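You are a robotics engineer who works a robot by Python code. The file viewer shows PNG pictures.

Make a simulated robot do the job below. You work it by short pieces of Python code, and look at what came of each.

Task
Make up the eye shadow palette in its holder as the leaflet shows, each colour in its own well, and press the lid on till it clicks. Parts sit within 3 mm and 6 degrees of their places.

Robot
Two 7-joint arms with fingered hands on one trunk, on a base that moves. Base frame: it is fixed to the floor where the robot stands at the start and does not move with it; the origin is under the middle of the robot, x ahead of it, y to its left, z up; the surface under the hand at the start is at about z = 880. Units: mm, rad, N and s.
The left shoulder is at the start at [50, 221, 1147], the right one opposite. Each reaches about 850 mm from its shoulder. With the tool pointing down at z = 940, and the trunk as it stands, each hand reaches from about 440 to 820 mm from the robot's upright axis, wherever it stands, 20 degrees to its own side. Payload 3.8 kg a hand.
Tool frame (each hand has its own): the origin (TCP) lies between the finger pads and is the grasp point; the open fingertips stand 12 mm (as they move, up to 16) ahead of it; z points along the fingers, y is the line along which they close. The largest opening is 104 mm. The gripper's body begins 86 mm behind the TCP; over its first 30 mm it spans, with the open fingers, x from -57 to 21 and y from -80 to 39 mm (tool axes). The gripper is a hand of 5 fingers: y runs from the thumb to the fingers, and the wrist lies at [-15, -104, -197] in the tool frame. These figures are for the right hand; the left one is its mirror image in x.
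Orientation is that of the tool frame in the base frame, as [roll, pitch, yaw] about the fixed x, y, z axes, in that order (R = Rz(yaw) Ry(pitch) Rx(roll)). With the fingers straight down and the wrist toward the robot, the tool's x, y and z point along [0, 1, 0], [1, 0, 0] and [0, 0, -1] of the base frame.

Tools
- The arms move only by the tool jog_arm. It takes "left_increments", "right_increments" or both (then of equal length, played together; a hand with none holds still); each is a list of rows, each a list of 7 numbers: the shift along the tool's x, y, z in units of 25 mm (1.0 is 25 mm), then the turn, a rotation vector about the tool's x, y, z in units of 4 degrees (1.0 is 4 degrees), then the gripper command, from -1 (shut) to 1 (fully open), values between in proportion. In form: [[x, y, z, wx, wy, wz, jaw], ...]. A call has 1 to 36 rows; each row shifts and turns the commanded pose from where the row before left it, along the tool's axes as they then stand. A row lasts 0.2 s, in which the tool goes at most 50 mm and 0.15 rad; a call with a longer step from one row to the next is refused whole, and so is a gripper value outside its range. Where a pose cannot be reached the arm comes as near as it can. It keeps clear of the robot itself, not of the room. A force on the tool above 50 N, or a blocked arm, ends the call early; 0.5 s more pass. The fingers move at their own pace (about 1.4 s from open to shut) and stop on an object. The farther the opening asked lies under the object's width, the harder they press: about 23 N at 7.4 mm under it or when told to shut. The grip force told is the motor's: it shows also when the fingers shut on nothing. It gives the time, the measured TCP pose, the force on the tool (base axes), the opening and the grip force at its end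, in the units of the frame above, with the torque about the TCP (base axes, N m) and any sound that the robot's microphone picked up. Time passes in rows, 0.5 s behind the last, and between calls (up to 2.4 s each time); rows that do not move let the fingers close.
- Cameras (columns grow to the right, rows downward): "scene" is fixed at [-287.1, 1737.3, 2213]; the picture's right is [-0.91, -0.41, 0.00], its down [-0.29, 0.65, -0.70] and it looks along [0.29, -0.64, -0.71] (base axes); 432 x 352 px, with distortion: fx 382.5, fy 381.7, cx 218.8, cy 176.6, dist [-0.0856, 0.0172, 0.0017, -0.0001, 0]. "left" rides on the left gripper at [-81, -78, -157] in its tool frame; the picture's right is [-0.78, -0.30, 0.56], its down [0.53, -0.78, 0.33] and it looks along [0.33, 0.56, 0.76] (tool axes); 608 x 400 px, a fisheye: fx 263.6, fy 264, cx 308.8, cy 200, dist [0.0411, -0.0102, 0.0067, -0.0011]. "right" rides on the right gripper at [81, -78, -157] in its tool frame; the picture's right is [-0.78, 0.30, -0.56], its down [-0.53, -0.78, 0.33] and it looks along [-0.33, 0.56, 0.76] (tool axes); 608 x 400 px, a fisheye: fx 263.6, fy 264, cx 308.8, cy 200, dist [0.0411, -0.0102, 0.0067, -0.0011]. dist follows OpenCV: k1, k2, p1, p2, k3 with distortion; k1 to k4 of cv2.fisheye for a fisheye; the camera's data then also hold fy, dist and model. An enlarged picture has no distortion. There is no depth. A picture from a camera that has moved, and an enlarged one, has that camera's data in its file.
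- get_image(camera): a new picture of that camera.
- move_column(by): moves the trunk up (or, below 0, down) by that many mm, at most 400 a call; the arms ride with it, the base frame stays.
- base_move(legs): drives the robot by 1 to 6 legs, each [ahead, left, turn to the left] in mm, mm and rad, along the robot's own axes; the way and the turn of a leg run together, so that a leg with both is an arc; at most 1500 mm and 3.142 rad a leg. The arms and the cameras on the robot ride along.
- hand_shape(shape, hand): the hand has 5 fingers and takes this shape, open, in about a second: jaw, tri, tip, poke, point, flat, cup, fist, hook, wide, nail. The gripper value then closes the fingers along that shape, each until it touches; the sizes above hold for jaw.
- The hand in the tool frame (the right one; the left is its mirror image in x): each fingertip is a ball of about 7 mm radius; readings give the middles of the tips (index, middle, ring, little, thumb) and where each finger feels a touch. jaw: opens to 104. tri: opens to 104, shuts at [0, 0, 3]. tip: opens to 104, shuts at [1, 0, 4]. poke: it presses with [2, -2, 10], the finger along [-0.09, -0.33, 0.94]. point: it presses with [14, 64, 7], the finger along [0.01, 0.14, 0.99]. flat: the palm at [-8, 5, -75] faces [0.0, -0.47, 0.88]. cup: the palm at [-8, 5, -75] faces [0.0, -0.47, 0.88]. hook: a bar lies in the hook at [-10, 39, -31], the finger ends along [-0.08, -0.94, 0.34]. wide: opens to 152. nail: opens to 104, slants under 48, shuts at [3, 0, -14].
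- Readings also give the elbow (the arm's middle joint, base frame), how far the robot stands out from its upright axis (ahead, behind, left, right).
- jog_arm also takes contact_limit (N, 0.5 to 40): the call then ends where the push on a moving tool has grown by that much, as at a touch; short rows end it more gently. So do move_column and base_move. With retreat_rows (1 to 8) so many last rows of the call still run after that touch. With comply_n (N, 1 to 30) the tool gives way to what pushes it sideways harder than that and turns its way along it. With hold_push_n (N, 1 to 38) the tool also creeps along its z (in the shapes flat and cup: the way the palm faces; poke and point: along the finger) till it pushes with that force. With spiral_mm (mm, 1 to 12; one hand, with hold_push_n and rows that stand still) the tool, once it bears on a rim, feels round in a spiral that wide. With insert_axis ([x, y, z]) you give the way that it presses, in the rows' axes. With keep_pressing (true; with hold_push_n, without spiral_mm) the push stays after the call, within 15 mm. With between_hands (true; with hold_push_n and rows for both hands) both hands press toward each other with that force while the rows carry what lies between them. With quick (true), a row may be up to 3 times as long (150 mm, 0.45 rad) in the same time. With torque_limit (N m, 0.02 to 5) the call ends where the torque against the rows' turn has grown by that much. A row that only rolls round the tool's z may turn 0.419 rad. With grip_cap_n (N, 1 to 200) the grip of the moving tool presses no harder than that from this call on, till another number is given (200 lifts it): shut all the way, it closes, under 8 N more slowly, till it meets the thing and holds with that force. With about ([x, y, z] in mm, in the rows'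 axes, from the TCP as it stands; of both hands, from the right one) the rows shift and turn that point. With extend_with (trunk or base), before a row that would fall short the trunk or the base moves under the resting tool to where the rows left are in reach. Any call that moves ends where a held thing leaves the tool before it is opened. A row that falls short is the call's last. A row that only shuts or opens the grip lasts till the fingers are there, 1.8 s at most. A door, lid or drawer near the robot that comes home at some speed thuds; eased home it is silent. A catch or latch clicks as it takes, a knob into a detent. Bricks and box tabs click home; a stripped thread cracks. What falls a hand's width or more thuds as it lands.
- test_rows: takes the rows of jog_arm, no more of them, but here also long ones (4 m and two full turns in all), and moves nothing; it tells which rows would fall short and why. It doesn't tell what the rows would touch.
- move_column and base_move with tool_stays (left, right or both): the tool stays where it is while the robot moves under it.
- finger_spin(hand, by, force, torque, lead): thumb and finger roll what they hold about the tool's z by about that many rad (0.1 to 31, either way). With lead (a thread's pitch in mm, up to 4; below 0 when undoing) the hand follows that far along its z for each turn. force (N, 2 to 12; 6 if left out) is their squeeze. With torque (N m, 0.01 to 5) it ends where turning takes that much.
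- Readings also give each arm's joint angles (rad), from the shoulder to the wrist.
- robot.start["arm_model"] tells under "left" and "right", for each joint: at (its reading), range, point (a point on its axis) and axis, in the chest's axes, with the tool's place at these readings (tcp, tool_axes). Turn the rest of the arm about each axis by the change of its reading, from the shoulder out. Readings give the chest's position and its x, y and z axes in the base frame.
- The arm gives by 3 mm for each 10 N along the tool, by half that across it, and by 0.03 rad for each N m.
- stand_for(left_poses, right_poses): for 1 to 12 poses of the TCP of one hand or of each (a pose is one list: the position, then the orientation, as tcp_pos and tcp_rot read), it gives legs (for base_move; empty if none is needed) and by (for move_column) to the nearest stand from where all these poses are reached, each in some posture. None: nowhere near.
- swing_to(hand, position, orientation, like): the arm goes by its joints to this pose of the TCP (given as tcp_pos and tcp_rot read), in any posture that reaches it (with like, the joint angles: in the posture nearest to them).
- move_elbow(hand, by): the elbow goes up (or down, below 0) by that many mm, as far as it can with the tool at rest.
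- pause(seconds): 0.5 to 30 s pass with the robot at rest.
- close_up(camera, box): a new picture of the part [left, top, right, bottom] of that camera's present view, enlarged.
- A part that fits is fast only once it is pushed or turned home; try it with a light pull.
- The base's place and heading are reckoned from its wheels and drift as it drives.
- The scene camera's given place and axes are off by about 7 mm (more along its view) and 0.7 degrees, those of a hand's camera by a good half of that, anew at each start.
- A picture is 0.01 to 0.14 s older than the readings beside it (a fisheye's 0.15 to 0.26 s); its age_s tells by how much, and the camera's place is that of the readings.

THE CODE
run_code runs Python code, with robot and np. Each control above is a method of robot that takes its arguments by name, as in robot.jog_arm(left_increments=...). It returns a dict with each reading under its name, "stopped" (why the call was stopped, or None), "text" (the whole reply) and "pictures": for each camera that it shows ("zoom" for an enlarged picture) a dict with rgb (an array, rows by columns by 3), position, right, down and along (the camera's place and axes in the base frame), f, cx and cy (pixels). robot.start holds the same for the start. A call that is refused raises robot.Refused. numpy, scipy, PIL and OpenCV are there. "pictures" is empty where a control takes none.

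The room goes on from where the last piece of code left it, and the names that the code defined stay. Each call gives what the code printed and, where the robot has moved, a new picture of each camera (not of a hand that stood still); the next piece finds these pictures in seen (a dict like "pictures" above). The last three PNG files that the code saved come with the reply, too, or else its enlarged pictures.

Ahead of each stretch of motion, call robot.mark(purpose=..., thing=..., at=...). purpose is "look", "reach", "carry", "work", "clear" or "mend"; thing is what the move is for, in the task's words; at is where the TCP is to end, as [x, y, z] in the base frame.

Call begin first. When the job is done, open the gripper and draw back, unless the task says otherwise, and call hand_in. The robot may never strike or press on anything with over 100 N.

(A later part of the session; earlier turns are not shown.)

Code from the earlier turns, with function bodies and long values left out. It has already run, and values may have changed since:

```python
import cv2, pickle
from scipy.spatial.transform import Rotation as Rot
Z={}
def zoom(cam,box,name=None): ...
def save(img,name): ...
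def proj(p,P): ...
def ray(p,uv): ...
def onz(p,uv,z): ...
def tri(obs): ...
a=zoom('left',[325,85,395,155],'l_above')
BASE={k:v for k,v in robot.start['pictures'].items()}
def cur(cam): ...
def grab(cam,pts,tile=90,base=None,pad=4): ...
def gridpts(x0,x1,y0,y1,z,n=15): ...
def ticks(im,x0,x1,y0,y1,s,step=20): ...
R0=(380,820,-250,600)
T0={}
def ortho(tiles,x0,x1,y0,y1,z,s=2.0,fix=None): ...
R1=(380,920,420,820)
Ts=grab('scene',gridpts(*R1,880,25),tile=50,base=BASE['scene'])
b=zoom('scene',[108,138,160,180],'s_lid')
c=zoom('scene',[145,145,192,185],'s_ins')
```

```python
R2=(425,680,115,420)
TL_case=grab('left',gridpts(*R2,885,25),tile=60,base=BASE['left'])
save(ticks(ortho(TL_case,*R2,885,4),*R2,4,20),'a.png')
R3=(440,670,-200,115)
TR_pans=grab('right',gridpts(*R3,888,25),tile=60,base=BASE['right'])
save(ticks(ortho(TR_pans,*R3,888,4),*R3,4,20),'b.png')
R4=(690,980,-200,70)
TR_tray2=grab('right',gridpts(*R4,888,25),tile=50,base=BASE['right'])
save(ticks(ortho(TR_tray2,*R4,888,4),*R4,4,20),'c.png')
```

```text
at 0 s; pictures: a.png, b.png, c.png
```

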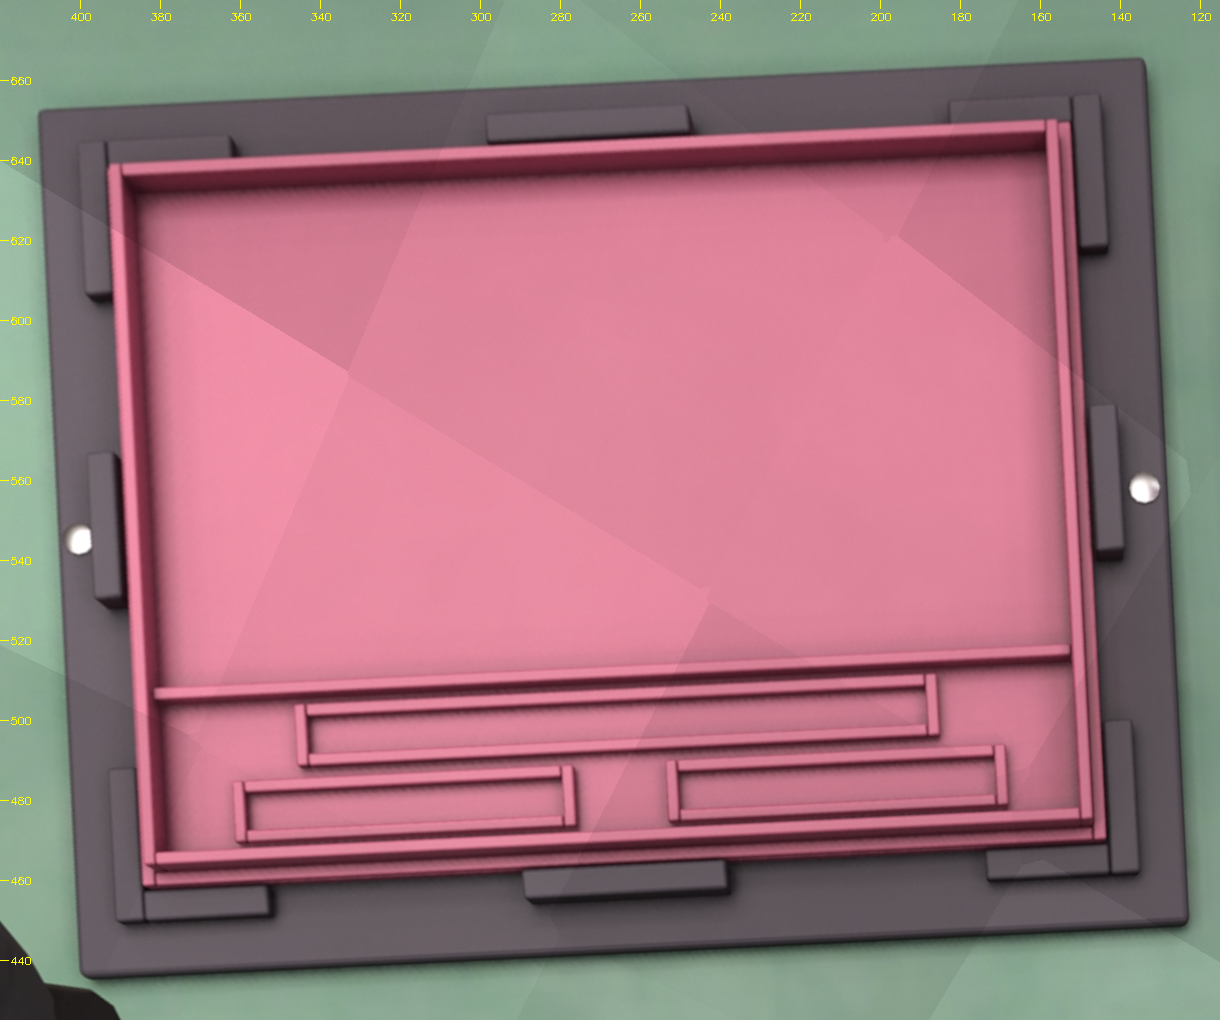

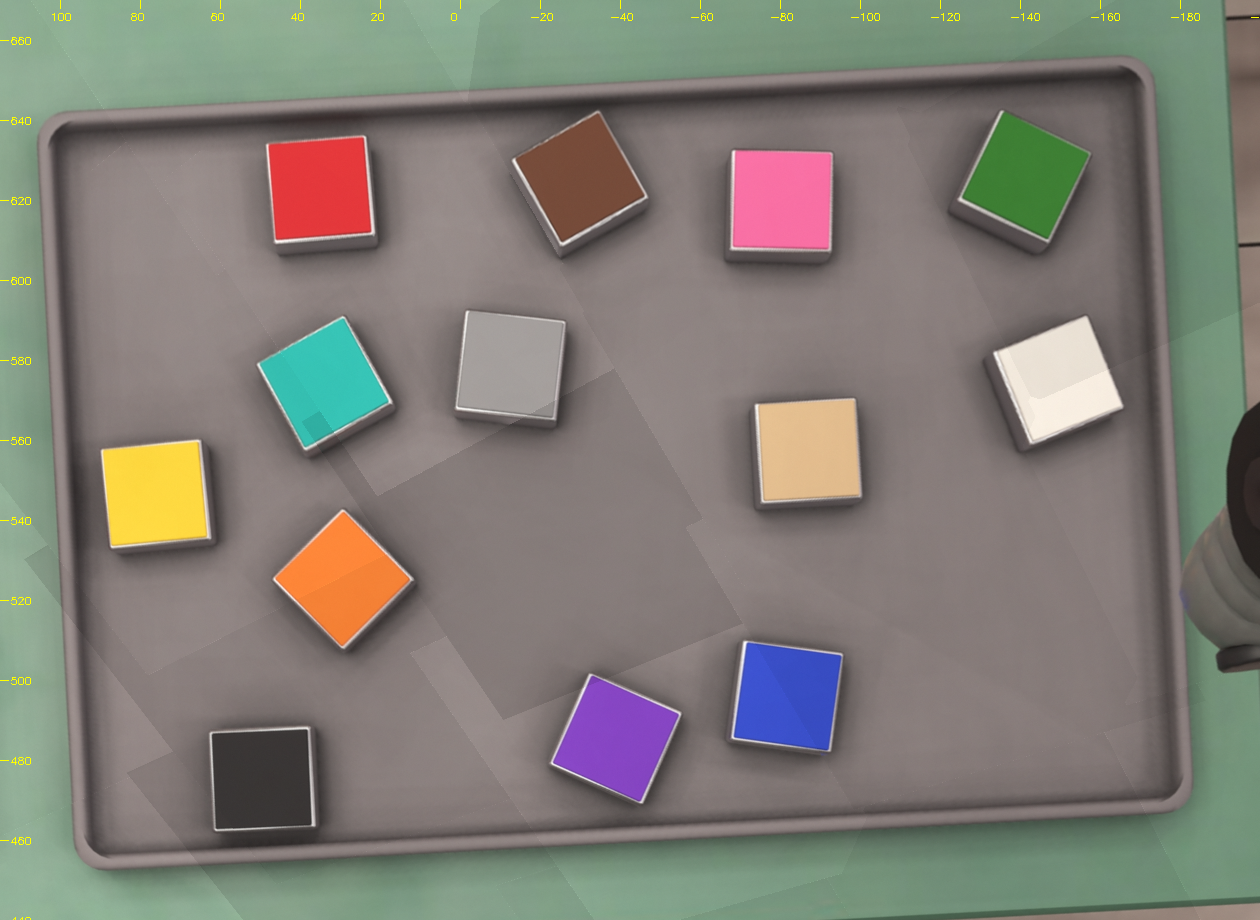

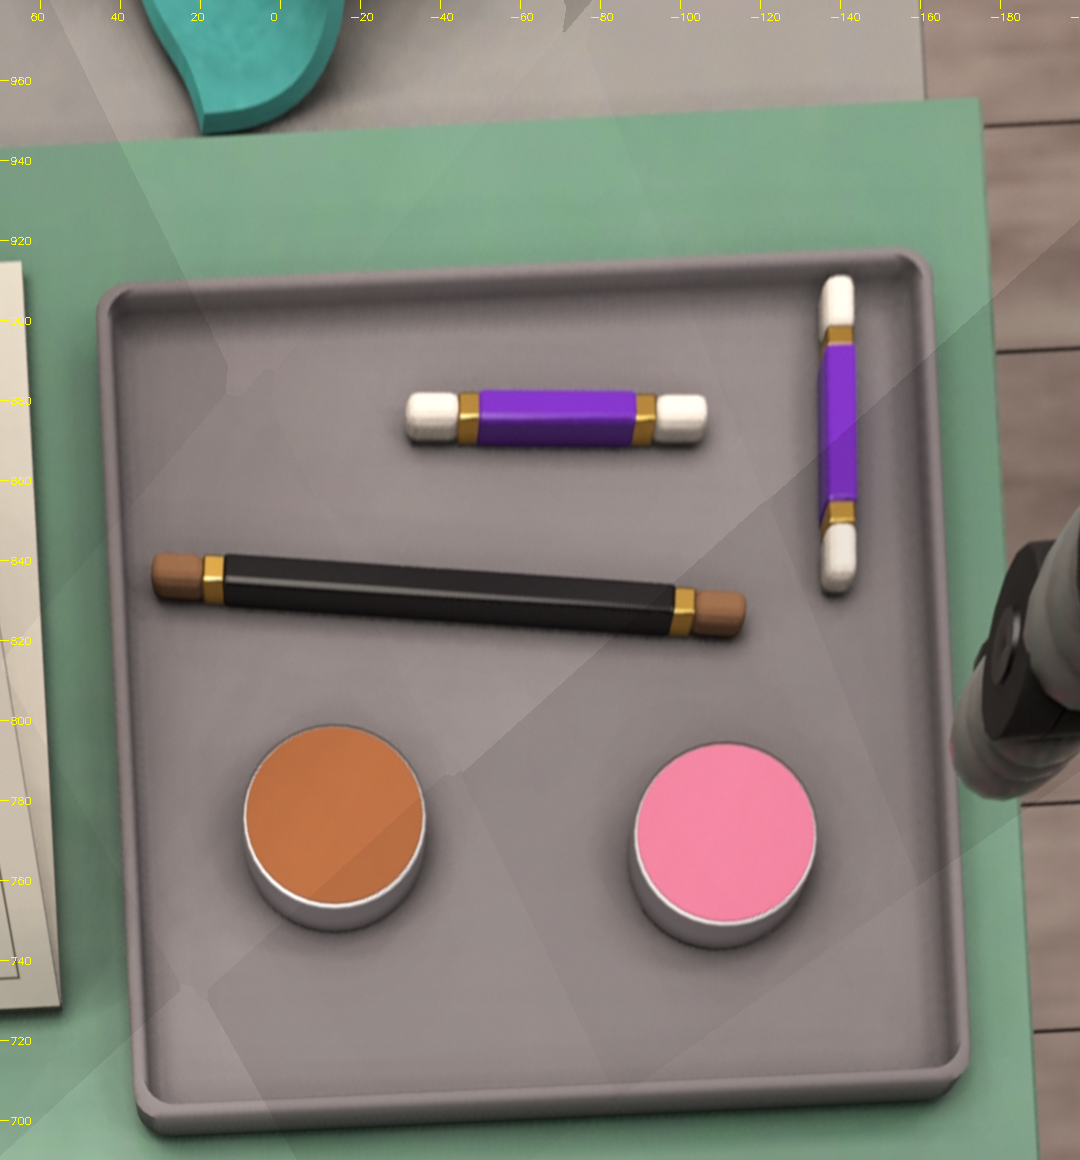

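```python
import pprint
pprint.pprint(robot.start['arm_model'],width=200)
D=[np.pi,0,np.pi/2]
def P6(x,y,z,yaw=0): return [x,y,z,np.pi,0,np.pi/2+np.radians(yaw)]
print(robot.stand_for(left_poses=[P6(510,575,900),P6(575,268,895)])['text'])
print(robot.stand_for(left_poses=[P6(510,575,900,-90),P6(575,268,895,-90)])['text'])
print(robot.stand_for(right_poses=[P6(475,50,895,90),P6(625,-140,895,-25),P6(613,358,895),P6(538,358,895),P6(538,245,895)])['text'])
print(robot.stand_for(right_poses=[P6(870,-140,895,90),P6(870,-70,895,0),P6(480,210,895),P6(480,320,895)])['text'])
print(robot.stand_for(right_poses=[P6(715,480,895,90),P6(555,140,905,90)],left_poses=[P6(705,745,895,-90),P6(545,400,905,-90)])['text'])
```

```text
{'left': {'at': [1.62001, 1.0355, -0.59743, 2.13454, 1.41825, -2.0101, 0.88802],
          'axis': [[0.0, -1.0, 0.0],
                   [-0.0494, 0.0, 0.9988],
                   [-0.5094, -0.8602, -0.0253],
                   [0.7381, -0.4217, -0.5266],
                   [-0.1017, 0.7021, -0.7047],
                   [-0.547, -0.6312, -0.5499],
                   [-0.7088, -0.0003, 0.7054]],
          'point': [[39.7, 152.0, 0.2], [39.7, 221.0, 0.2], [84.3, 296.4, 2.4], [201.5, 463.7, 32.7], [231.9, 407.0, 120.8], [254.6, 250.4, 277.9], [293.6, 250.4, 239.2]],
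          'range': [[-1.15192, 2.96706], [-0.40143, 2.56563], [-2.56563, 2.56563], [0.03491, 2.51327], [-2.86234, 2.86234], [-2.00713, 2.00713], [-3.00197, 3.00197]],
          'slides': [False, False, False, False, False, False, False],
          'tcp': [385.9, 235.5, 97.5],
          'tool_axes': [[-0.0003, 1.0, 0.0001], [0.9899, 0.0003, 0.1415], [0.1415, 0.0001, -0.9899]]},
 'right': {'at': [1.68529, 0.57735, -1.06133, 1.73014, -2.10487, 1.738, -2.17974],
           'axis': [[0.0, -1.0, 0.0], [0.1145, 0.0, -0.9934], [0.8324, -0.5458, 0.0959], [-0.3644, -0.4087, 0.8368], [0.2802, 0.8088, 0.5171], [-0.5789, 0.572, -0.5811], [0.7084, 0.0, -0.7058]],
           'point': [[39.7, -152.1, 0.2], [39.7, -221.2, 0.2], [112.6, -269.0, 8.6], [295.1, -358.9, 44.2], [350.8, -286.5, 103.8], [413.3, -106.1, 219.1], [452.2, -106.1, 180.3]],
           'range': [[-1.15192, 2.96706], [-0.40143, 2.56563], [-2.56563, 2.56563], [0.03491, 2.51327], [-2.86234, 2.86234], [-2.00713, 2.00713], [-3.00197, 3.00197]],
           'slides': [False, False, False, False, False, False, False],
           'tcp': [544.5, -91.1, 38.5],
           'tool_axes': [[0.0, 1.0, 0.0], [0.99, 0.0, 0.141], [0.141, 0.0, -0.99]]}}
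legs: []
by: -100.0
legs: [[150.0, 75.0, 0.0]]
by: 0.0
legs: [[150.0, 225.0, 0.0]]
by: 0.0
legs: [[225.0, 75.0, 0.0], [0.0, 0.0, 0.524]]
by: 0.0
legs: [[225.0, 375.0, 0.0]]
by: -100.0
at 0 s; pictures: scene
```

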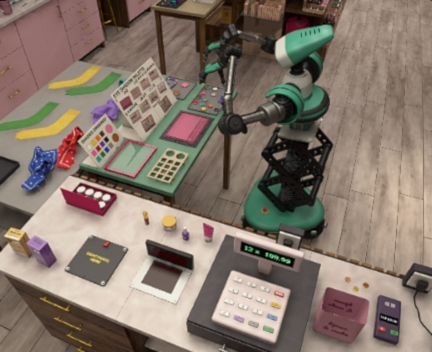

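```python
a=zoom('scene',[130,10,350,260],'s_robot')
b=zoom('scene',[20,150,260,320],'s_counter')
c=zoom('scene',[90,50,190,150],'s_leaf')
for p,n in zip((a,b,c),'abc'):
    save(cv2.resize(p['rgb'],None,fx=2.5,fy=2.5,interpolation=cv2.INTER_CUBIC),n+'.png')
```

```text
at 0 s; pictures: a.png, b.png, c.png
```

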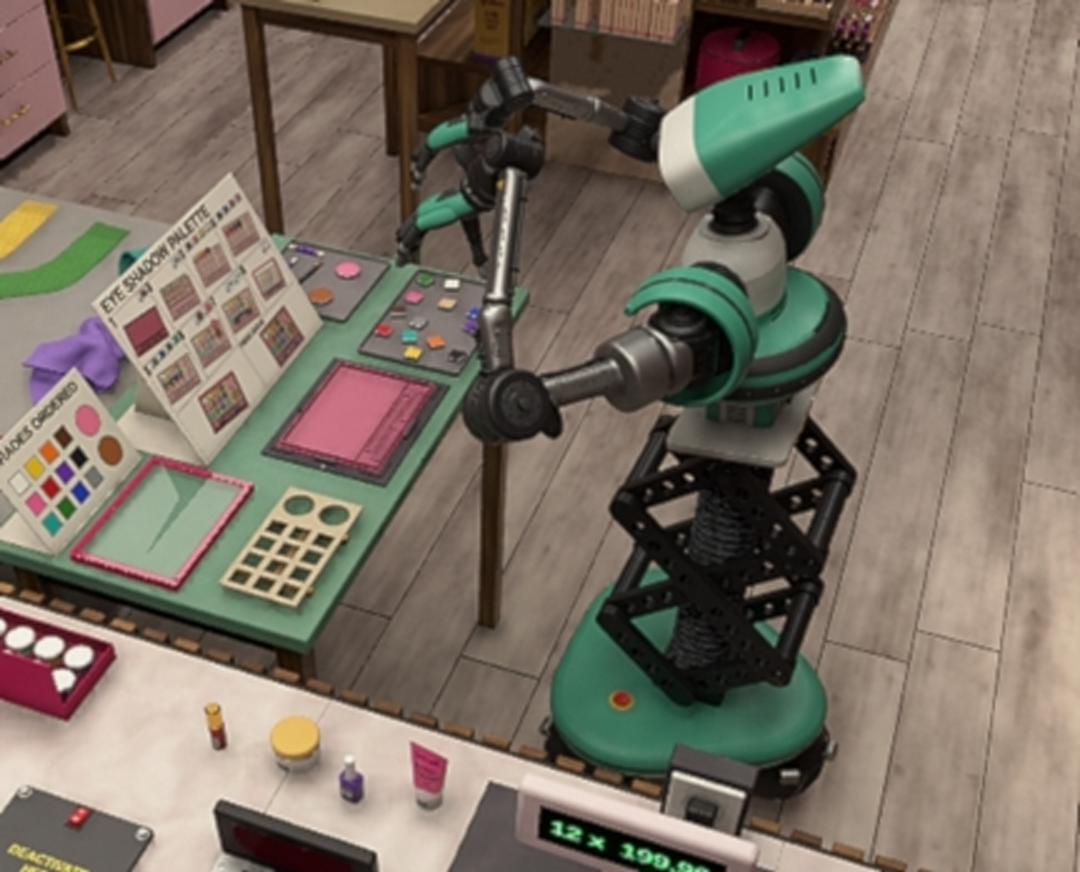

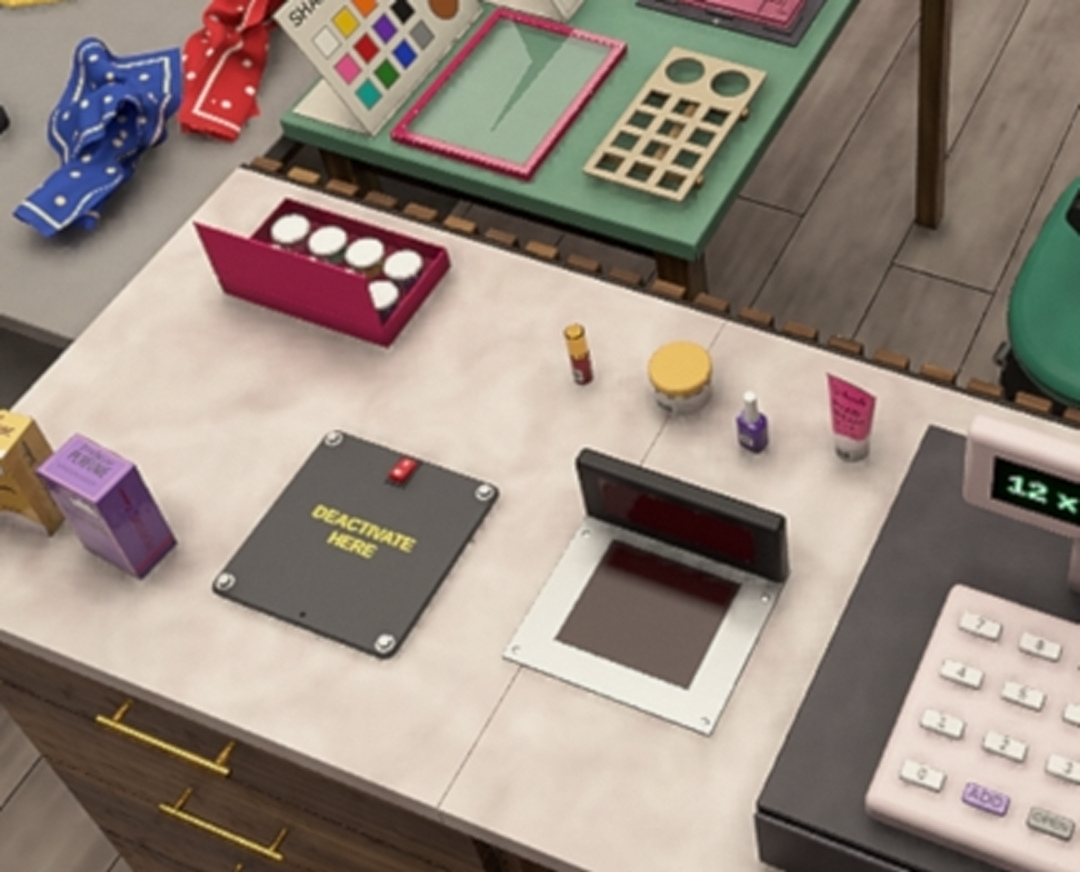

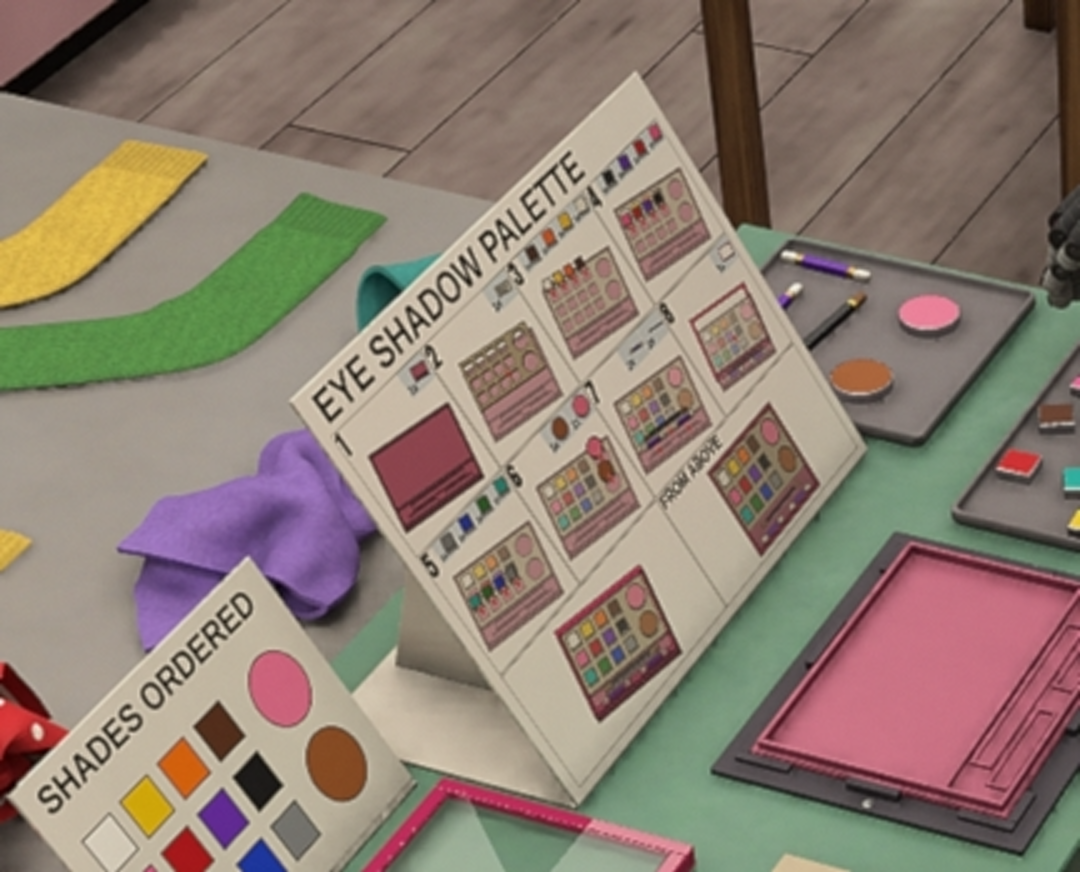

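```python
def s25(u,v,k=2.5): return np.array([(u+.5)/k-.5,(v+.5)/k-.5])
lz=zoom('left',[180,0,420,200],'l_leaf')
sl=Z['s_leaf']
print('leaf TR',tri([(sl,s25(635,72)),(lz,[361,82])]))
print('leaf TL',tri([(sl,s25(290,402)),(lz,[63,407])]))
print('leaf BR',tri([(sl,s25(866,449)),(lz,[535,369])]))
print('leaf BL',onz(sl,s25(578,805),880))
sr=Z['s_robot']
for nm,uv,z in [('base front',(552,690),200),('base back',(828,700),200),('base left',(700,790),150),('base right',(640,575),200),('leg R foot',(490,628),0),('tableNL',(308,643),880),('tableNR',(528,290),880),('scissor F',(612,503),700),('scissor F2',(600,612),450)]:
    print(nm,onz(sr,s25(*uv),z))
sc=Z['s_counter']
for z in (850,900,950,1000):
    print(z,onz(sc,s25(250,160),z),onz(sc,s25(1050,400),z), onz(sc,s25(850,455),z),onz(sc,s25(582,380),z))
p=zoom('left',[130,280,370,400],'l_counter')
save(p['rgb'],'a.png')
p=zoom('left',[440,250,608,400],'l_base')
save(p['rgb'],'b.png')
```

```text
leaf TR (array([ 902.56,   57.23, 1136.91]), [np.float64(1.360908879560875), np.float64(1.360908879560659)])
leaf TL (array([ 871.83,  487.13, 1143.42]), [np.float64(2.1044058423617), np.float64(2.104405842361615)])
leaf BR (array([746.63,  52.66, 872.41]), [np.float64(7.183931212707322), np.float64(7.1839312127073605)])
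leaf BL [727.17 475.32 880.  ]
base front [245.17 133.89 200.  ]
base back [-265.85  -68.25  200.  ]
base left [-93.08 209.42 150.  ]
base right [ 190.27 -248.39  200.  ]
leg R foot [ 496.86 -139.43    0.  ]
tableNL [401.94 735.36 880.  ]
tableNR [ 458.83 -197.64  880.  ]
scissor F [173.41  97.22 700.  ]
scissor F2 [167.15 121.07 450.  ]
850 [951.42 806.8  850.  ] [ -8.81 748.27 850.  ] [146.37 891.38 850.  ] [434.71 920.73 850.  ]
900 [905.99 840.93 900.  ] [-19.02 784.55 900.  ] [130.47 922.42 900.  ] [408.23 950.68 900.  ]
950 [860.55 875.07 950.  ] [-29.23 820.83 950.  ] [114.57 953.45 950.  ] [381.75 980.64 950.  ]
1000 [ 815.12  909.2  1000.  ] [ -39.44  857.11 1000.  ] [  98.67  984.48 1000.  ] [ 355.27 1010.59 1000.  ]
at 0 s; pictures: a.png, b.png
```

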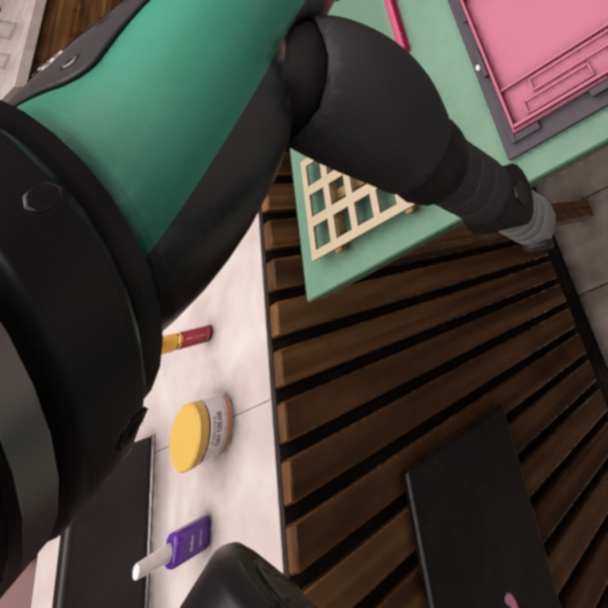

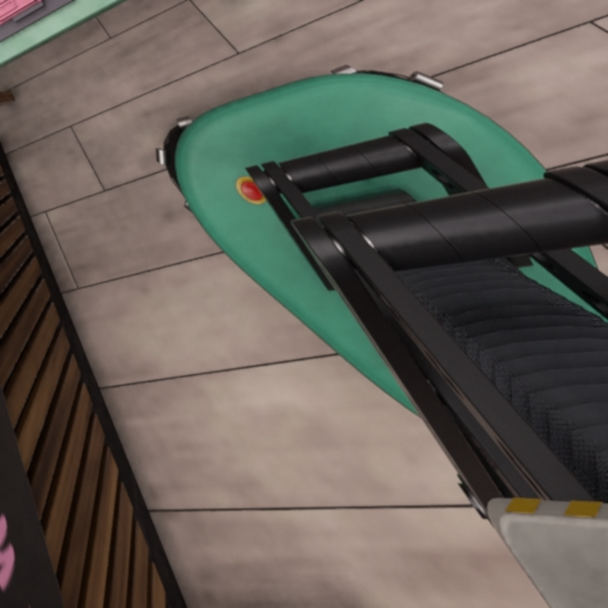

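```python
from scipy.optimize import least_squares
AM=robot.start['arm_model']
def fk(hand,q,full=False):
    m=AM[hand];R=np.eye(3);t=np.zeros(3);pts=[]
    for i in range(7):
        ax=np.array(m['axis'][i]);ax/=np.linalg.norm(ax);p=np.array(m['point'][i])
        pts.append(R@p+t)
        Ri=Rot.from_rotvec(ax*(q[i]-m['at'][i])).as_matrix()
        t=R@(p-Ri@p)+t;R=R@Ri
    P=R@np.array(m['tcp'])+t;Rt=R@np.array(m['tool_axes']).T
    return (P,Rt,pts) if full else (P,Rt)
def Rdown(yaw=0,tx=0,ty=0):
    # yaw deg about base z from the standard posture; tx,ty tilts about tool x / y in deg
    return (Rot.from_euler('xyz',[np.pi,0,np.pi/2+np.radians(yaw)])*Rot.from_rotvec(np.radians([tx,ty,0]))).as_matrix()
def chest(bx,by,h=0,dz=0,pitch=0.1415):
    Rz=Rot.from_euler('z',h).as_matrix()
    return np.array([bx,by,0])+Rz@np.array([9,0,1152+dz]), Rz@Rot.from_euler('y',pitch).as_matrix()
def ik(hand,P,R,ch,q0=None):
    m=AM[hand];rg=np.array(m['range'])
    q0=np.clip(np.array(m['at'] if q0 is None else q0),rg[:,0]+.02,rg[:,1]-.02)
    Pc=ch[1].T@(np.array(P)-ch[0]);Rc=ch[1].T@R
    def f(q):
        p,r=fk(hand,q)
        mg=np.minimum(q-rg[:,0],rg[:,1]-q)
        return np.r_[(p-Pc),Rot.from_matrix(r@Rc.T).as_rotvec()*300,np.maximum(0.5-mg,0)*1.0,(q-q0)*0.05]
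    s=least_squares(f,q0,bounds=(rg[:,0],rg[:,1]),max_nfev=60)
    q=s.x;e=np.linalg.norm(s.fun[:6]);mg=np.minimum(q-rg[:,0],rg[:,1]-q)
    el=ch[0]+ch[1]@fk(hand,q,True)[2][3]
    return q,e,mg,el
def rep(hand,lst,ch):
    q=None
    for nm,P,R in lst:
        q,e,mg,el=ik(hand,P,R,ch,q)
        print(f'{hand} {nm:10s} err {e:5.1f} minmargin {mg.min():.2f} j{mg.argmin()+1} q {q} elbow {el.round()}')
for b in [(60,250),(100,250)]:
    print('base',b)
    ch=chest(*b)
    rep('left',[('ins0',(500,585,900),Rdown(0)),('ins0',(575,275,895),Rdown(0)),('ins-90',(500,585,900),Rdown(-90)),('ins-90',(575,275,895),Rdown(-90))],ch)
    rep('right',[('white',(575,-148,895),Rdown(22)),('green',(625,-140,895),Rdown(-25)),('green',(625,-140,895),Rdown(65)),('black',(475,50,895),Rdown(90)),('purple',(485,-40,895),Rdown(65)),('w11',(613,358,895),Rdown(0)),('w31',(538,358,895),Rdown(0)),('w34',(538,245,895),Rdown(0)),('w11y',(613,358,895),Rdown(90)),('w34y',(538,245,895),Rdown(90)),('round',(770,-110,895),Rdown(0)),('app1',(872,-70,895),Rdown(0)),('app2',(868,-140,895),Rdown(90)),('slot',(478,320,895),Rdown(0)),('slot',(483,210,895),Rdown(0))],ch)
```

```text
base (60, 250)
left ins0       err   0.0 minmargin 0.25 j4 q [ 0.76  1.68 -0.82  2.26  1.04 -0.87  0.85] elbow [ 118.  764. 1167.]
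left ins0       err   0.0 minmargin 0.37 j6 q [ 1.08  0.46 -1.07  1.91  0.48 -1.64  1.1 ] elbow [338. 576. 998.]
left ins-90     err   0.0 minmargin 0.62 j6 q [ 1.13  1.35 -1.04  1.65  2.08 -1.38 -1.37] elbow [ 191.  750. 1110.]
left ins-90     err   0.0 minmargin 0.89 j6 q [ 1.46  0.61 -1.38  1.51  1.8  -1.12 -0.79] elbow [ 358.  613. 1087.]
right white      err  33.6 minmargin 0.00 j7 q [ 2.48  1.42 -2.57  1.86 -1.68  0.68 -3.  ] elbow [ 168. -257. 1170.]
right green      err   0.0 minmargin 0.50 j3 q [ 2.    1.23 -2.07  1.76 -2.13  1.01 -1.95] elbow [ 230. -237. 1168.]
right green      err 182.8 minmargin 0.00 j3 q [ 2.26  1.13 -2.57  1.86 -2.    0.34 -3.  ] elbow [ 240. -228. 1197.]
right black      err 143.4 minmargin 0.00 j7 q [ 2.36  0.92 -2.57  2.34 -1.97  0.43 -3.  ] elbow [ 275. -194. 1241.]
right purple     err 123.0 minmargin 0.00 j7 q [ 2.41  1.29 -2.57  2.28 -1.91  0.65 -3.  ] elbow [ 199. -247. 1190.]
right w11        err   0.0 minmargin 0.39 j2 q [ 1.97 -0.01 -2.04  1.41 -1.92  1.08 -1.55] elbow [ 394.   57. 1209.]
right w31        err   0.0 minmargin 0.47 j2 q [ 1.94  0.07 -1.93  1.7  -2.05  1.27 -1.37] elbow [ 396.   35. 1203.]
right w34        err   0.0 minmargin 0.51 j4 q [ 2.01  0.44 -2.02  2.   -2.14  1.2  -1.4 ] elbow [ 376.  -70. 1215.]
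right w11y       err  18.0 minmargin 0.00 j3 q [ 2.13 -0.1  -2.57  1.12 -2.86 -0.71 -1.48] elbow [ 382.   74. 1242.]
right w34y       err  40.0 minmargin 0.00 j3 q [ 2.31  0.26 -2.57  1.69 -2.86 -0.49 -1.69] elbow [ 359.  -31. 1286.]
right round      err   0.0 minmargin 0.09 j7 q [ 1.84  0.72 -2.05  0.93 -1.39  0.69 -2.91] elbow [ 345. -144. 1164.]
right app1       err  46.1 minmargin 0.00 j7 q [ 1.64  0.37 -1.7   0.42 -1.57  0.73 -3.  ] elbow [ 390.  -50. 1123.]
right app2       err 173.8 minmargin 0.00 j5 q [ 1.61  0.4  -2.57  0.05 -2.86 -1.36 -2.02] elbow [ 379.  -71. 1094.]
right slot       err   0.0 minmargin 0.43 j3 q [ 2.25  0.06 -2.14  2.   -1.94  1.11 -1.09] elbow [ 368.   37. 1283.]
right slot       err   0.0 minmargin 0.26 j4 q [ 2.07  0.57 -2.07  2.25 -2.2   1.26 -1.29] elbow [ 357. -106. 1223.]
base (100, 250)
left ins0       err   0.0 minmargin 0.12 j4 q [ 0.83  1.84 -0.95  2.39  1.01 -0.78  0.92] elbow [ 126.  759. 1200.]
left ins0       err   0.0 minmargin 0.28 j6 q [ 1.01  0.47 -1.05  2.05  0.43 -1.73  1.13] elbow [365. 582. 982.]
left ins-90     err   0.0 minmargin 0.68 j6 q [ 0.88  1.49 -0.83  1.81  2.12 -1.32 -1.37] elbow [ 194.  760. 1125.]
left ins-90     err   0.0 minmargin 0.78 j6 q [ 1.25  0.65 -1.14  1.7   1.61 -1.22 -0.66] elbow [ 376.  626. 1046.]
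right white      err  28.7 minmargin 0.00 j7 q [ 0.04  1.88 -0.25  1.99 -1.57  0.48 -3.  ] elbow [ 185. -252. 1224.]
right green      err   0.0 minmargin 0.48 j2 q [-0.48  2.08  0.25  1.93 -2.05  0.78 -1.72] elbow [ 259. -222. 1251.]
right green      err   0.0 minmargin 0.01 j2 q [-0.71  2.56 -0.18  1.33 -2.64 -0.99 -2.  ] elbow [ 348. -137. 1284.]
right black      err   7.4 minmargin 0.00 j2 q [-0.37  2.57 -0.04  2.13 -2.86 -0.63 -2.1 ] elbow [ 293. -131. 1345.]
right purple     err   0.0 minmargin 0.00 j2 q [-0.23  2.56 -0.34  2.13 -2.62 -0.58 -2.15] elbow [ 261. -139. 1359.]
right w11        err 124.0 minmargin 0.00 j1 q [-1.15  2.57  1.19  2.04 -2.18  1.03 -1.46] elbow [ 401. -107. 1207.]
right w31        err 113.2 minmargin 0.00 j1 q [-1.15  2.57  1.22  2.2  -2.19  1.14 -1.35] elbow [ 401. -107. 1208.]
right w34        err  23.4 minmargin 0.00 j1 q [-1.15  2.57  1.16  2.2  -2.21  1.25 -1.36] elbow [ 401. -107. 1206.]
right w11y       err 125.5 minmargin 0.00 j1 q [-1.15  2.57  1.1   1.98 -1.77  0.41 -3.  ] elbow [ 401. -108. 1205.]
right w34y       err  78.2 minmargin 0.00 j2 q [-0.93  2.57  0.82  2.14 -1.72  0.31 -3.  ] elbow [ 383. -112. 1253.]
right round      err   0.0 minmargin 0.12 j1 q [-1.03  2.36  0.7   1.22 -1.31  0.53 -2.76] elbow [ 361. -163. 1212.]
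right app1       err  47.4 minmargin 0.00 j1 q [-1.15  2.57  0.75  0.94 -1.16  0.51 -2.84] elbow [ 400. -113. 1196.]
right app2       err 152.0 minmargin 0.00 j2 q [-1.15  2.57  0.32  0.65 -2.86 -1.19 -2.1 ] elbow [ 396. -122. 1188.]
right slot       err  81.6 minmargin 0.00 j1 q [-1.15  2.57  1.22  2.34 -2.2   1.27 -1.25] elbow [ 401. -107. 1208.]
right slot       err   0.0 minmargin 0.00 j2 q [-1.09  2.57  1.1   2.37 -2.23  1.35 -1.2 ] elbow [ 397. -108. 1220.]
at 0 s; pictures: none, as the robot has not moved
```

```python
import time
def rodr(a,t):
    K=np.array([[0,-a[2],a[1]],[a[2],0,-a[0]],[-a[1],a[0],0]])
    return np.eye(3)+np.sin(t)*K+(1-np.cos(t))*K@K
MD={h:dict(ax=np.array(AM[h]['axis'])/np.linalg.norm(AM[h]['axis'],axis=1)[:,None],pt=np.array(AM[h]['point']),at=np.array(AM[h]['at']),rg=np.array(AM[h]['range']),tcp=np.array(AM[h]['tcp']),Rt=np.array(AM[h]['tool_axes']).T) for h in AM}
def fkj(hand,q):
    m=MD[hand];R=np.eye(3);t=np.zeros(3);ps=np.zeros((7,3));axs=np.zeros((7,3))
    for i in range(7):
        p=m['pt'][i];ps[i]=R@p+t;axs[i]=R@m['ax'][i]
        Ri=rodr(m['ax'][i],q[i]-m['at'][i]);t=R@(p-Ri@p)+t;R=R@Ri
    P=R@m['tcp']+t
    J=np.r_[np.cross(axs,P-ps).T,axs.T*300]
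    return P,R@m['Rt'],J,ps
def ik(hand,P,R,ch,q0=None,it=40):
    m=MD[hand];rg=m['rg'];q=np.clip(np.array(m['at'] if q0 is None else q0,float),rg[:,0],rg[:,1])
    Pc=ch[1].T@(np.array(P)-ch[0]);Rc=ch[1].T@R
    for k in range(it):
        p,r,J,ps=fkj(hand,q)
        e=np.r_[Pc-p,Rot.from_matrix(Rc@r.T).as_rotvec()*300]
        lo=np.maximum(0.6-(q-rg[:,0]),0);hi=np.maximum(0.6-(rg[:,1]-q),0)
        g=(lo**2-hi**2)*1.0
        Ji=J.T@np.linalg.inv(J@J.T+100*np.eye(6))
        dq=Ji@e+(np.eye(7)-Ji@J)@g*(k<it-4)
        s=np.abs(dq).max()
        if s>0.3: dq*=0.3/s
        q=np.clip(q+dq,rg[:,0],rg[:,1])
        if s<2e-3 and np.linalg.norm(e)<.5: break
    p,r,J,ps=fkj(hand,q)
    e=np.linalg.norm(np.r_[Pc-p,Rot.from_matrix(Rc@r.T).as_rotvec()*300])
    return q,e,np.minimum(q-rg[:,0],rg[:,1]-q),ch[0]+ch[1]@ps[3]
QR=np.array([1.7,0.6,-1.4,1.7,-1.9,1.3,-1.8]);QR2=np.array([1.4,0.6,-1.2,1.7,1.0,-1.2,1.0])
def score(hand,P,yaw,ch,q0):
    q,e,mg,el=ik(hand,P,Rdown(yaw),ch,q0)
    return mg.min() if e<2 else -e/100
for b in [(60,250),(100,200),(150,150),(170,100),(170,50)]:
    ch=chest(*b);print('base',b)
    for nm,P in [('white',(575,-148,895)),('black',(475,50,895)),('purple',(485,-40,895)),('red',(622,35,895)),('w11',(613,358,895)),('w31',(538,358,895)),('w34',(538,245,895)),('round',(770,-110,895)),('app1',(872,-70,895)),('app2',(868,-140,895)),('slotL',(478,320,895)),('slotR',(483,210,895))]:
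        print(f'  {nm:7s}',np.array([score('right',P,y,ch,QR) for y in (-90,-60,-30,0,30,60,90)]),np.array([score('right',P,y,ch,QR2) for y in (-90,-60,-30,0,30,60,90)]))
```

```text
base (60, 250)
  white   [ 0.34  0.46  0.56  0.39 -1.63 -3.65 -5.71] [0.32 0.41 0.56 0.63 0.82 0.81 0.43]
  black   [ 0.31  0.27  0.11  0.06  0.15 -1.51 -3.23] [0.13 0.27 0.11 0.06 0.15 0.33 0.55]
  purple  [ 0.25  0.24  0.13  0.14 -0.08 -2.62 -3.95] [0.24 0.24 0.13 0.14 0.28 0.49 0.71]
  red     [ 0.34  0.45  0.56  0.63  0.11 -2.31 -4.31] [0.34 0.41 0.48 0.63 0.74 0.92 0.58]
  w11     [-1.36 -0.05  0.28  0.48  0.63 -0.22 -2.97] [-2.1  -0.03  0.28  0.48  0.62  0.64  0.52]
  w31     [-0.42  0.11  0.31  0.54  0.62  0.29 -2.  ] [-0.42  0.11  0.31  0.48  0.7   0.76  0.69]
  w34     [ 0.29  0.41  0.49  0.51  0.5   0.07 -2.39] [0.22 0.41 0.46 0.49 0.5  0.62 0.85]
  round   [-0.23  0.66  0.73  0.1  -3.15 -4.44 -5.78] [-0.28  0.61  0.85  0.9   0.45 -0.46 -0.93]
  app1    [-1.17 -0.79 -0.57 -1.14 -2.91 -4.56 -5.9 ] [-1.19 -0.77 -0.54 -0.62 -0.92 -1.3  -1.71]
  app2    [-1.18 -0.82 -0.66 -1.43 -3.52 -4.84 -5.9 ] [-1.18 -0.79 -0.62 -0.75 -1.06 -1.46 -1.81]
  slotL   [ 0.13  0.23  0.4   0.51  0.44  0.44 -1.5 ] [0.09 0.23 0.4  0.47 0.44 0.52 0.71]
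  slotR   [ 0.36  0.43  0.4   0.26  0.25  0.19 -2.15] [0.09 0.33 0.4  0.26 0.25 0.37 0.57]
base (100, 200)
  white   [ 0.29  0.39  0.35  0.39 -0.94 -3.16 -4.62] [0.28 0.33 0.35 0.39 0.56 0.8  0.54]
  black   [ 0.36  0.21  0.03 -0.27  0.   -0.68 -2.71] [-0.05  0.21  0.03 -0.27  0.    0.16  0.36]
  purple  [ 0.27  0.12 -0.08 -0.18  0.08 -1.98 -3.55] [ 0.13  0.12 -0.08 -0.18  0.08  0.27  0.47]
  red     [ 0.33  0.43  0.5   0.47  0.36 -1.65 -3.58] [0.33 0.42 0.43 0.47 0.55 0.75 0.69]
  w11     [-2.73 -0.89  0.13  0.35  0.51  0.15 -2.4 ] [-2.72 -0.89  0.13  0.35  0.5   0.55  0.46]
  w31     [-1.14 -0.26  0.15  0.37  0.55  0.45 -1.47] [-1.15 -0.26  0.15  0.38  0.55  0.64  0.6 ]
  w34     [ 0.19  0.3   0.48  0.5   0.45  0.36 -1.81] [0.13 0.3  0.47 0.47 0.45 0.54 0.74]
  round   [ 0.39  0.53  0.65  0.41 -1.61 -4.17 -5.86] [ 0.32  0.46  0.72  0.99  1.    0.49 -0.43]
  app1    [-0.83 -0.38 -0.05 -0.41 -2.28 -4.18 -5.95] [-0.8  -0.39 -0.06  0.16 -0.37 -0.82 -1.12]
  app2    [-0.78 -0.34 -0.08 -1.03 -3.21 -4.82 -6.15] [-0.75 -0.36 -0.06 -0.13 -0.49 -0.94 -1.36]
  slotL   [-0.04  0.08  0.23  0.45  0.47  0.5  -0.86] [-0.26  0.08  0.23  0.45  0.46  0.5   0.66]
  slotR   [ 0.31  0.38  0.42  0.26  0.2   0.29 -1.51] [0.03 0.22 0.42 0.26 0.2  0.29 0.47]
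base (150, 150)
  white   [ 0.25  0.24  0.13  0.15 -0.19 -2.71 -4.02] [0.24 0.24 0.13 0.15 0.29 0.5  0.71]
  black   [ 0.37  0.18 -0.07 -0.78 -0.85 -0.11 -2.06] [ 0.03  0.07 -0.07 -0.76 -0.84 -0.11  0.17]
  purple  [ 0.21  0.02 -0.76 -1.28 -0.77 -1.19 -3.09] [-0.28  0.02 -0.75 -1.27 -0.78  0.04  0.24]
  red     [ 0.34  0.41  0.41  0.32  0.36 -0.84 -2.93] [0.2  0.41 0.41 0.32 0.36 0.52 0.76]
  w11     [-2.74 -1.59 -0.19  0.2   0.37  0.37 -1.78] [-3.39 -1.56 -0.18  0.2   0.37  0.45  0.4 ]
  w31     [-1.78 -1.13 -0.16  0.19  0.37  0.49 -0.83] [-1.81 -1.13 -0.15  0.19  0.38  0.49  0.49]
  w34     [ 0.07  0.15  0.31  0.51  0.42  0.47 -1.08] [0.01 0.15 0.31 0.47 0.42 0.47 0.64]
  round   [ 0.37  0.47  0.6   0.65 -0.62 -3.17 -5.41] [0.35 0.4  0.59 0.9  1.04 0.81 0.46]
  app1    [-0.42  0.44  0.67  0.44 -1.53 -3.75 -5.32] [-0.45  0.44  0.74  0.94  0.74 -0.21 -0.72]
  app2    [-0.31  0.61  0.69  0.3  -2.23 -4.64 -5.56] [-0.35  0.57  0.79  0.96  0.65 -0.33 -0.81]
  slotL   [-0.78 -0.45  0.04  0.24  0.46  0.5  -0.04] [-0.9  -0.47  0.04  0.24  0.47  0.5   0.63]
  slotR   [ 0.18  0.22  0.34  0.28  0.18  0.22 -0.61] [-0.05  0.11  0.35  0.28  0.18  0.22  0.38]
base (170, 100)
  white   [ 0.27  0.19  0.05  0.04  0.16 -2.1  -3.6 ] [0.2  0.19 0.05 0.04 0.16 0.35 0.56]
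  black   [ 0.43  0.27  0.07 -0.47 -0.8  -0.29 -1.39] [ 0.    0.04  0.07 -0.46 -0.77 -0.28  0.12]
  purple  [ 0.24  0.05 -0.65 -1.42 -1.28 -0.49 -2.47] [ 0.    0.05 -0.65 -1.39 -1.28 -0.31  0.14]
  red     [ 0.35  0.42  0.44  0.31  0.32 -0.09 -2.5 ] [0.15 0.42 0.44 0.31 0.32 0.46 0.68]
  w11     [-3.92 -2.17 -1.36  0.02  0.2   0.29 -1.64] [-3.92 -2.15 -1.36  0.02  0.2   0.29  0.25]
  w31     [-2.68 -2.08 -1.18  0.01  0.2   0.32 -0.64] [-2.71 -2.07 -1.18  0.01  0.2   0.32  0.33]
  w34     [-0.43  0.    0.15  0.36  0.52  0.54 -0.66] [-0.58  0.    0.15  0.36  0.51  0.54  0.69]
  round   [ 0.35  0.46  0.58  0.69  0.03 -2.57 -5.24] [0.34 0.4  0.5  0.79 0.91 0.88 0.53]
  app1    [-0.31  0.51  0.64  0.61 -0.75 -4.   -5.47] [-0.36  0.46  0.65  0.92  0.92  0.4  -0.49]
  app2    [-0.19  0.53  0.65  0.48 -1.28 -4.3  -5.71] [-0.21  0.47  0.7   0.96  0.94  0.16 -0.54]
  slotL   [-1.64 -1.3  -0.65  0.07  0.28  0.43  0.09] [-1.6  -1.31 -0.65  0.07  0.29  0.43  0.47]
  slotR   [0.04 0.08 0.19 0.38 0.28 0.29 0.01] [-0.4   0.05  0.19  0.38  0.28  0.29  0.42]
base (170, 50)
  white   [ 0.31  0.24  0.08  0.03  0.11 -1.46 -3.18] [0.1  0.24 0.08 0.03 0.11 0.29 0.51]
  black   [ 0.34  0.36  0.22  0.04 -0.2   0.02 -0.81] [-0.04  0.06  0.22  0.04 -0.19  0.02  0.18]
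  purple  [ 0.37  0.18 -0.08 -0.84 -1.   -0.28 -1.9 ] [ 0.02  0.03 -0.08 -0.81 -0.97 -0.27  0.14]
  red     [ 0.32  0.42  0.49  0.41  0.39  0.16 -2.22] [0.15 0.41 0.47 0.41 0.39 0.5  0.72]
  w11     [-4.11 -2.86 -2.7  -1.26  0.01  0.1  -1.99] [-4.47 -3.26 -2.71 -1.26  0.01  0.1   0.04]
  w31     [-3.74 -3.07 -2.21 -1.09  0.02  0.15 -0.82] [-3.74 -3.07 -2.21 -1.09  0.02  0.15  0.15]
  w34     [-1.39 -0.84  0.01  0.21  0.41  0.54 -0.58] [-1.43 -0.84  0.01  0.21  0.41  0.53  0.54]
  round   [ 0.33  0.46  0.56  0.65  0.19 -2.2  -4.6 ] [0.33 0.41 0.48 0.78 0.9  0.91 0.59]
  app1    [-0.43  0.32  0.65  0.69 -0.4  -3.58 -5.25] [-0.49  0.32  0.63  0.82  0.84  0.44 -0.47]
  app2    [-0.25  0.51  0.64  0.58 -0.85 -4.06 -5.41] [-0.29  0.45  0.65  0.93  0.97  0.45 -0.47]
  slotL   [-2.57 -2.19 -1.51 -0.49  0.12  0.26  0.05] [-2.43 -2.19 -1.51 -0.48  0.12  0.26  0.3 ]
  slotR   [-0.59 -0.33  0.05  0.24  0.44  0.43  0.06] [-0.82 -0.38  0.06  0.24  0.44  0.43  0.56]
at 0 s; pictures: none, as the robot has not moved
```

```python
PAN={'red':(623,35,4.5),'brown':(625.5,-30,29),'pink':(620,-80.5,-1),'green':(626,-141,-25.5),'teal':(574,34,29),'grey':(579,-12.5,-6.5),'white':(575,-149.5,21),'yellow':(546.5,76,5.5),'orange':(525.5,29,45),'black':(475.5,50,2.5),'purple':(485.5,-39,-23.5),'blue':(496,-82,-7.5),'beige':(557.5,-87,3),'rbrown':(776.5,-13.5,0),'rpink':(772,-111.5,0)}
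def patch(cam,base,C,half,s=8,fix=None,minbox=40):
    pts=gridpts(C[0]-half,C[0]+half,C[1]-half,C[1]+half,C[2],5)
    b=fix(base) if fix else base
    uv=proj(b,pts);H,W=base['rgb'].shape[:2]
    c=proj(b,np.array(C,float))
    if not (3<c[0]<W-3 and 3<c[1]<H-3): return None,None
    lo=uv.min(0)-1;hi=uv.max(0)+1;m=(lo+hi)/2;r=np.maximum((hi-lo)/2,minbox/2)
    lo=np.maximum(m-r,0);hi=np.minimum(m+r,[W,H])
    t=zoom(cam,[lo[0],lo[1],np.ceil(hi[0]),np.ceil(hi[1])])
    return ortho([t],C[0]-half,C[0]+half,C[1]-half,C[1]+half,C[2],s,fix),t
def segc(im,seed=None,thr=None,s=8):
    lab=cv2.cvtColor(cv2.GaussianBlur(im,(0,0),0.8),cv2.COLOR_RGB2LAB).astype(np.float32)
    h,w=lab.shape[:2]
    r,c=seed or (h//2,w//2)
    ref=np.median(lab[r-s:r+s,c-s:c+s].reshape(-1,3),0)
    d=np.linalg.norm((lab-ref)*[0.7,1,1],axis=2)
    if thr is None: thr=max(9,0.35*np.hypot(ref[1]-128,ref[2]-128))
    m=(d<thr).astype(np.uint8)
    m=cv2.morphologyEx(m,cv2.MORPH_OPEN,np.ones((7,7),np.uint8))
    n,l=cv2.connectedComponents(m)
    if l[r,c]==0: return None
    m=(l==l[r,c]).astype(np.uint8)
    cs,_=cv2.findContours(m,cv2.RETR_EXTERNAL,cv2.CHAIN_APPROX_NONE)
    return max(cs,key=cv2.contourArea)
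def sqfit(cnt,C,half,s=8):
    p=cnt[:,0,:].astype(float)
    XY=np.c_[C[0]+half-p[:,1]/s,C[1]+half-p[:,0]/s]
    M=cv2.moments(cnt);cx=C[0]+half-M['m01']/M['m00']/s;cy=C[1]+half-M['m10']/M['m00']/s
    d=XY-[cx,cy];a=np.arctan2(d[:,1],d[:,0]);r=np.hypot(*d.T)
    z4=np.sum(r**4*np.exp(4j*a));yaw=(np.degrees(np.angle(z4))/4-45+45)%90-45
    yaw=(np.degrees(np.angle(-z4))/4)
    rect=cv2.minAreaRect(cnt)
    return cx,cy,yaw,M['m00']/s/s,np.array(rect[1])/s
def montage(ims,cols=5,sz=200):
    rows=(len(ims)+cols-1)//cols
    out=np.zeros((rows*sz,cols*sz,3),np.uint8)
    for i,im in enumerate(ims):
        out[i//cols*sz:(i//cols+1)*sz,i%cols*sz:(i%cols+1)*sz]=cv2.resize(im,(sz,sz),interpolation=cv2.INTER_AREA)
    return out
def camdir(p,X):
    d=np.asarray(X)-p['position'];v=np.array([d@p['right'],d@p['down'],d@p['along']]);return v/np.linalg.norm(v)
O0={}
t0=time.time()
for cam,n,off in (('right','a',(0,0)),('left','b',(0,-4)),('scene','c',(11,3))):
    ims=[]
    for k,(x,y,a) in PAN.items():
        half=36 if k[0]=='r' and k!='red' else 25
        C=(x+off[0],y+off[1],889)
        im,t=patch(cam,BASE[cam],C,half,minbox=40)
        if im is None: continue
        cnt=segc(im)
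        if cnt is None: print(k,'none');continue
        f=sqfit(cnt,C,half)
        print(cam,k,np.array(f[:4]),f[4])
        O0[cam,k]=(np.array([f[0],f[1],889]),f)
        im=im.copy();cv2.drawContours(im,[cnt],-1,(0,255,0),1);ims.append(im)
    save(montage(ims),n+'.png')
print(time.time()-t0)
```

```text
right red [622.66  35.06   4.52 552.45] [23.68 23.71]
right brown [625.35 -29.81  28.96 543.38] [23.61 23.53]
right pink [619.78 -80.19  -1.34 560.09] [23.83 23.88]
right green [ 625.94 -140.97  -25.91  546.09] [23.59 23.55]
right teal [574.29  34.08  28.63 553.45] [23.79 23.82]
right grey [578.82 -12.54  -6.82 557.21] [24.05 23.95]
right white [ 575.21 -149.5    21.62  543.38] [23.63 23.54]
right yellow [546.57  76.18   5.35 557.26] [23.77 23.85]
right orange [525.29  29.42  44.32 557.97] [23.75 23.78]
right black [475.3   49.52   2.33 543.96] [23.49 23.47]
right purple [485.45 -38.79 -24.03 555.67] [23.7  23.74]
right blue [495.98 -81.51  -7.87 553.59] [23.65 23.69]
right beige [557.5  -86.89   3.39 548.35] [23.55 23.67]
right rbrown [ 775.51  -13.47   44.7  1483.38] [43.5  43.38]
right rpink [ 771.11 -111.05  -44.76 1495.65] [43.62 43.62]
left red [621.57  32.81   4.33 560.29] [23.88 23.81]
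left brown [623.98 -32.47  28.9  548.09] [23.8  23.74]
left pink [617.94 -83.05  -1.42 566.8 ] [24.06 23.96]
left green [ 623.92 -144.17  -26.09  550.28] [23.77 23.54]
left teal [572.89  31.83  28.72 554.25] [23.76 23.81]
left grey [577.22 -15.1   -6.46 559.64] [24.41 23.64]
left white [ 572.74 -152.52   21.37  544.38] [23.64 23.47]
left yellow [545.19  74.39   5.17 562.33] [23.83 23.92]
left orange [523.49  27.38  44.28 565.16] [23.98 23.91]
left black [473.25  47.85   2.16 553.8 ] [23.69 23.72]
left purple [483.13 -40.99 -24.32 563.34] [23.94 23.91]
left blue [493.45 -84.07  -8.17 561.39] [23.92 23.88]
left beige [555.35 -89.71   3.13 546.98] [23.53 23.62]
left rbrown [ 775.19  -16.48  -44.75 1503.76] [43.9  43.71]
left rpink [ 770.19 -114.59  -44.75 1520.02] [44. 44.]
scene red [636.03  37.2    4.29 524.49] [23.55 22.94]
scene brown [638.82 -27.51  28.03 490.32] [23.25 23.03]
scene pink [633.2  -77.46  -1.71 534.74] [23.29 23.6 ]
scene green [ 639.67 -138.2   -26.56  506.27] [22.75 23.03]
scene teal [587.75  36.39  28.02 525.33] [23.49 23.57]
scene grey [591.71  -9.98  -7.29 573.18] [26.08 24.89]
scene white [ 588.49 -145.91   22.02  507.6 ] [23.29 23.64]
scene yellow [559.99  78.51   5.29 530.65] [23.43 23.3 ]
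scene orange [538.62  32.26  44.1  526.55] [23.21 23.31]
scene black [488.3   52.79   2.06 497.39] [23.38 22.52]
scene purple [496.32 -37.14 -44.9    9.75] [10.55  1.93]
scene blue [514.03 -81.57   1.06  46.14] [17.4  22.06]
scene beige [570.53 -83.45   2.95 516.63] [23.25 23.06]
scene rbrown [ 790.51  -12.28   43.24 1427.25] [42.94 42.27]
scene rpink [ 785.78 -109.77   42.54 1448.11] [43.52 42.26]
62.770920753479004
at 0 s; pictures: a.png, b.png, c.png
```

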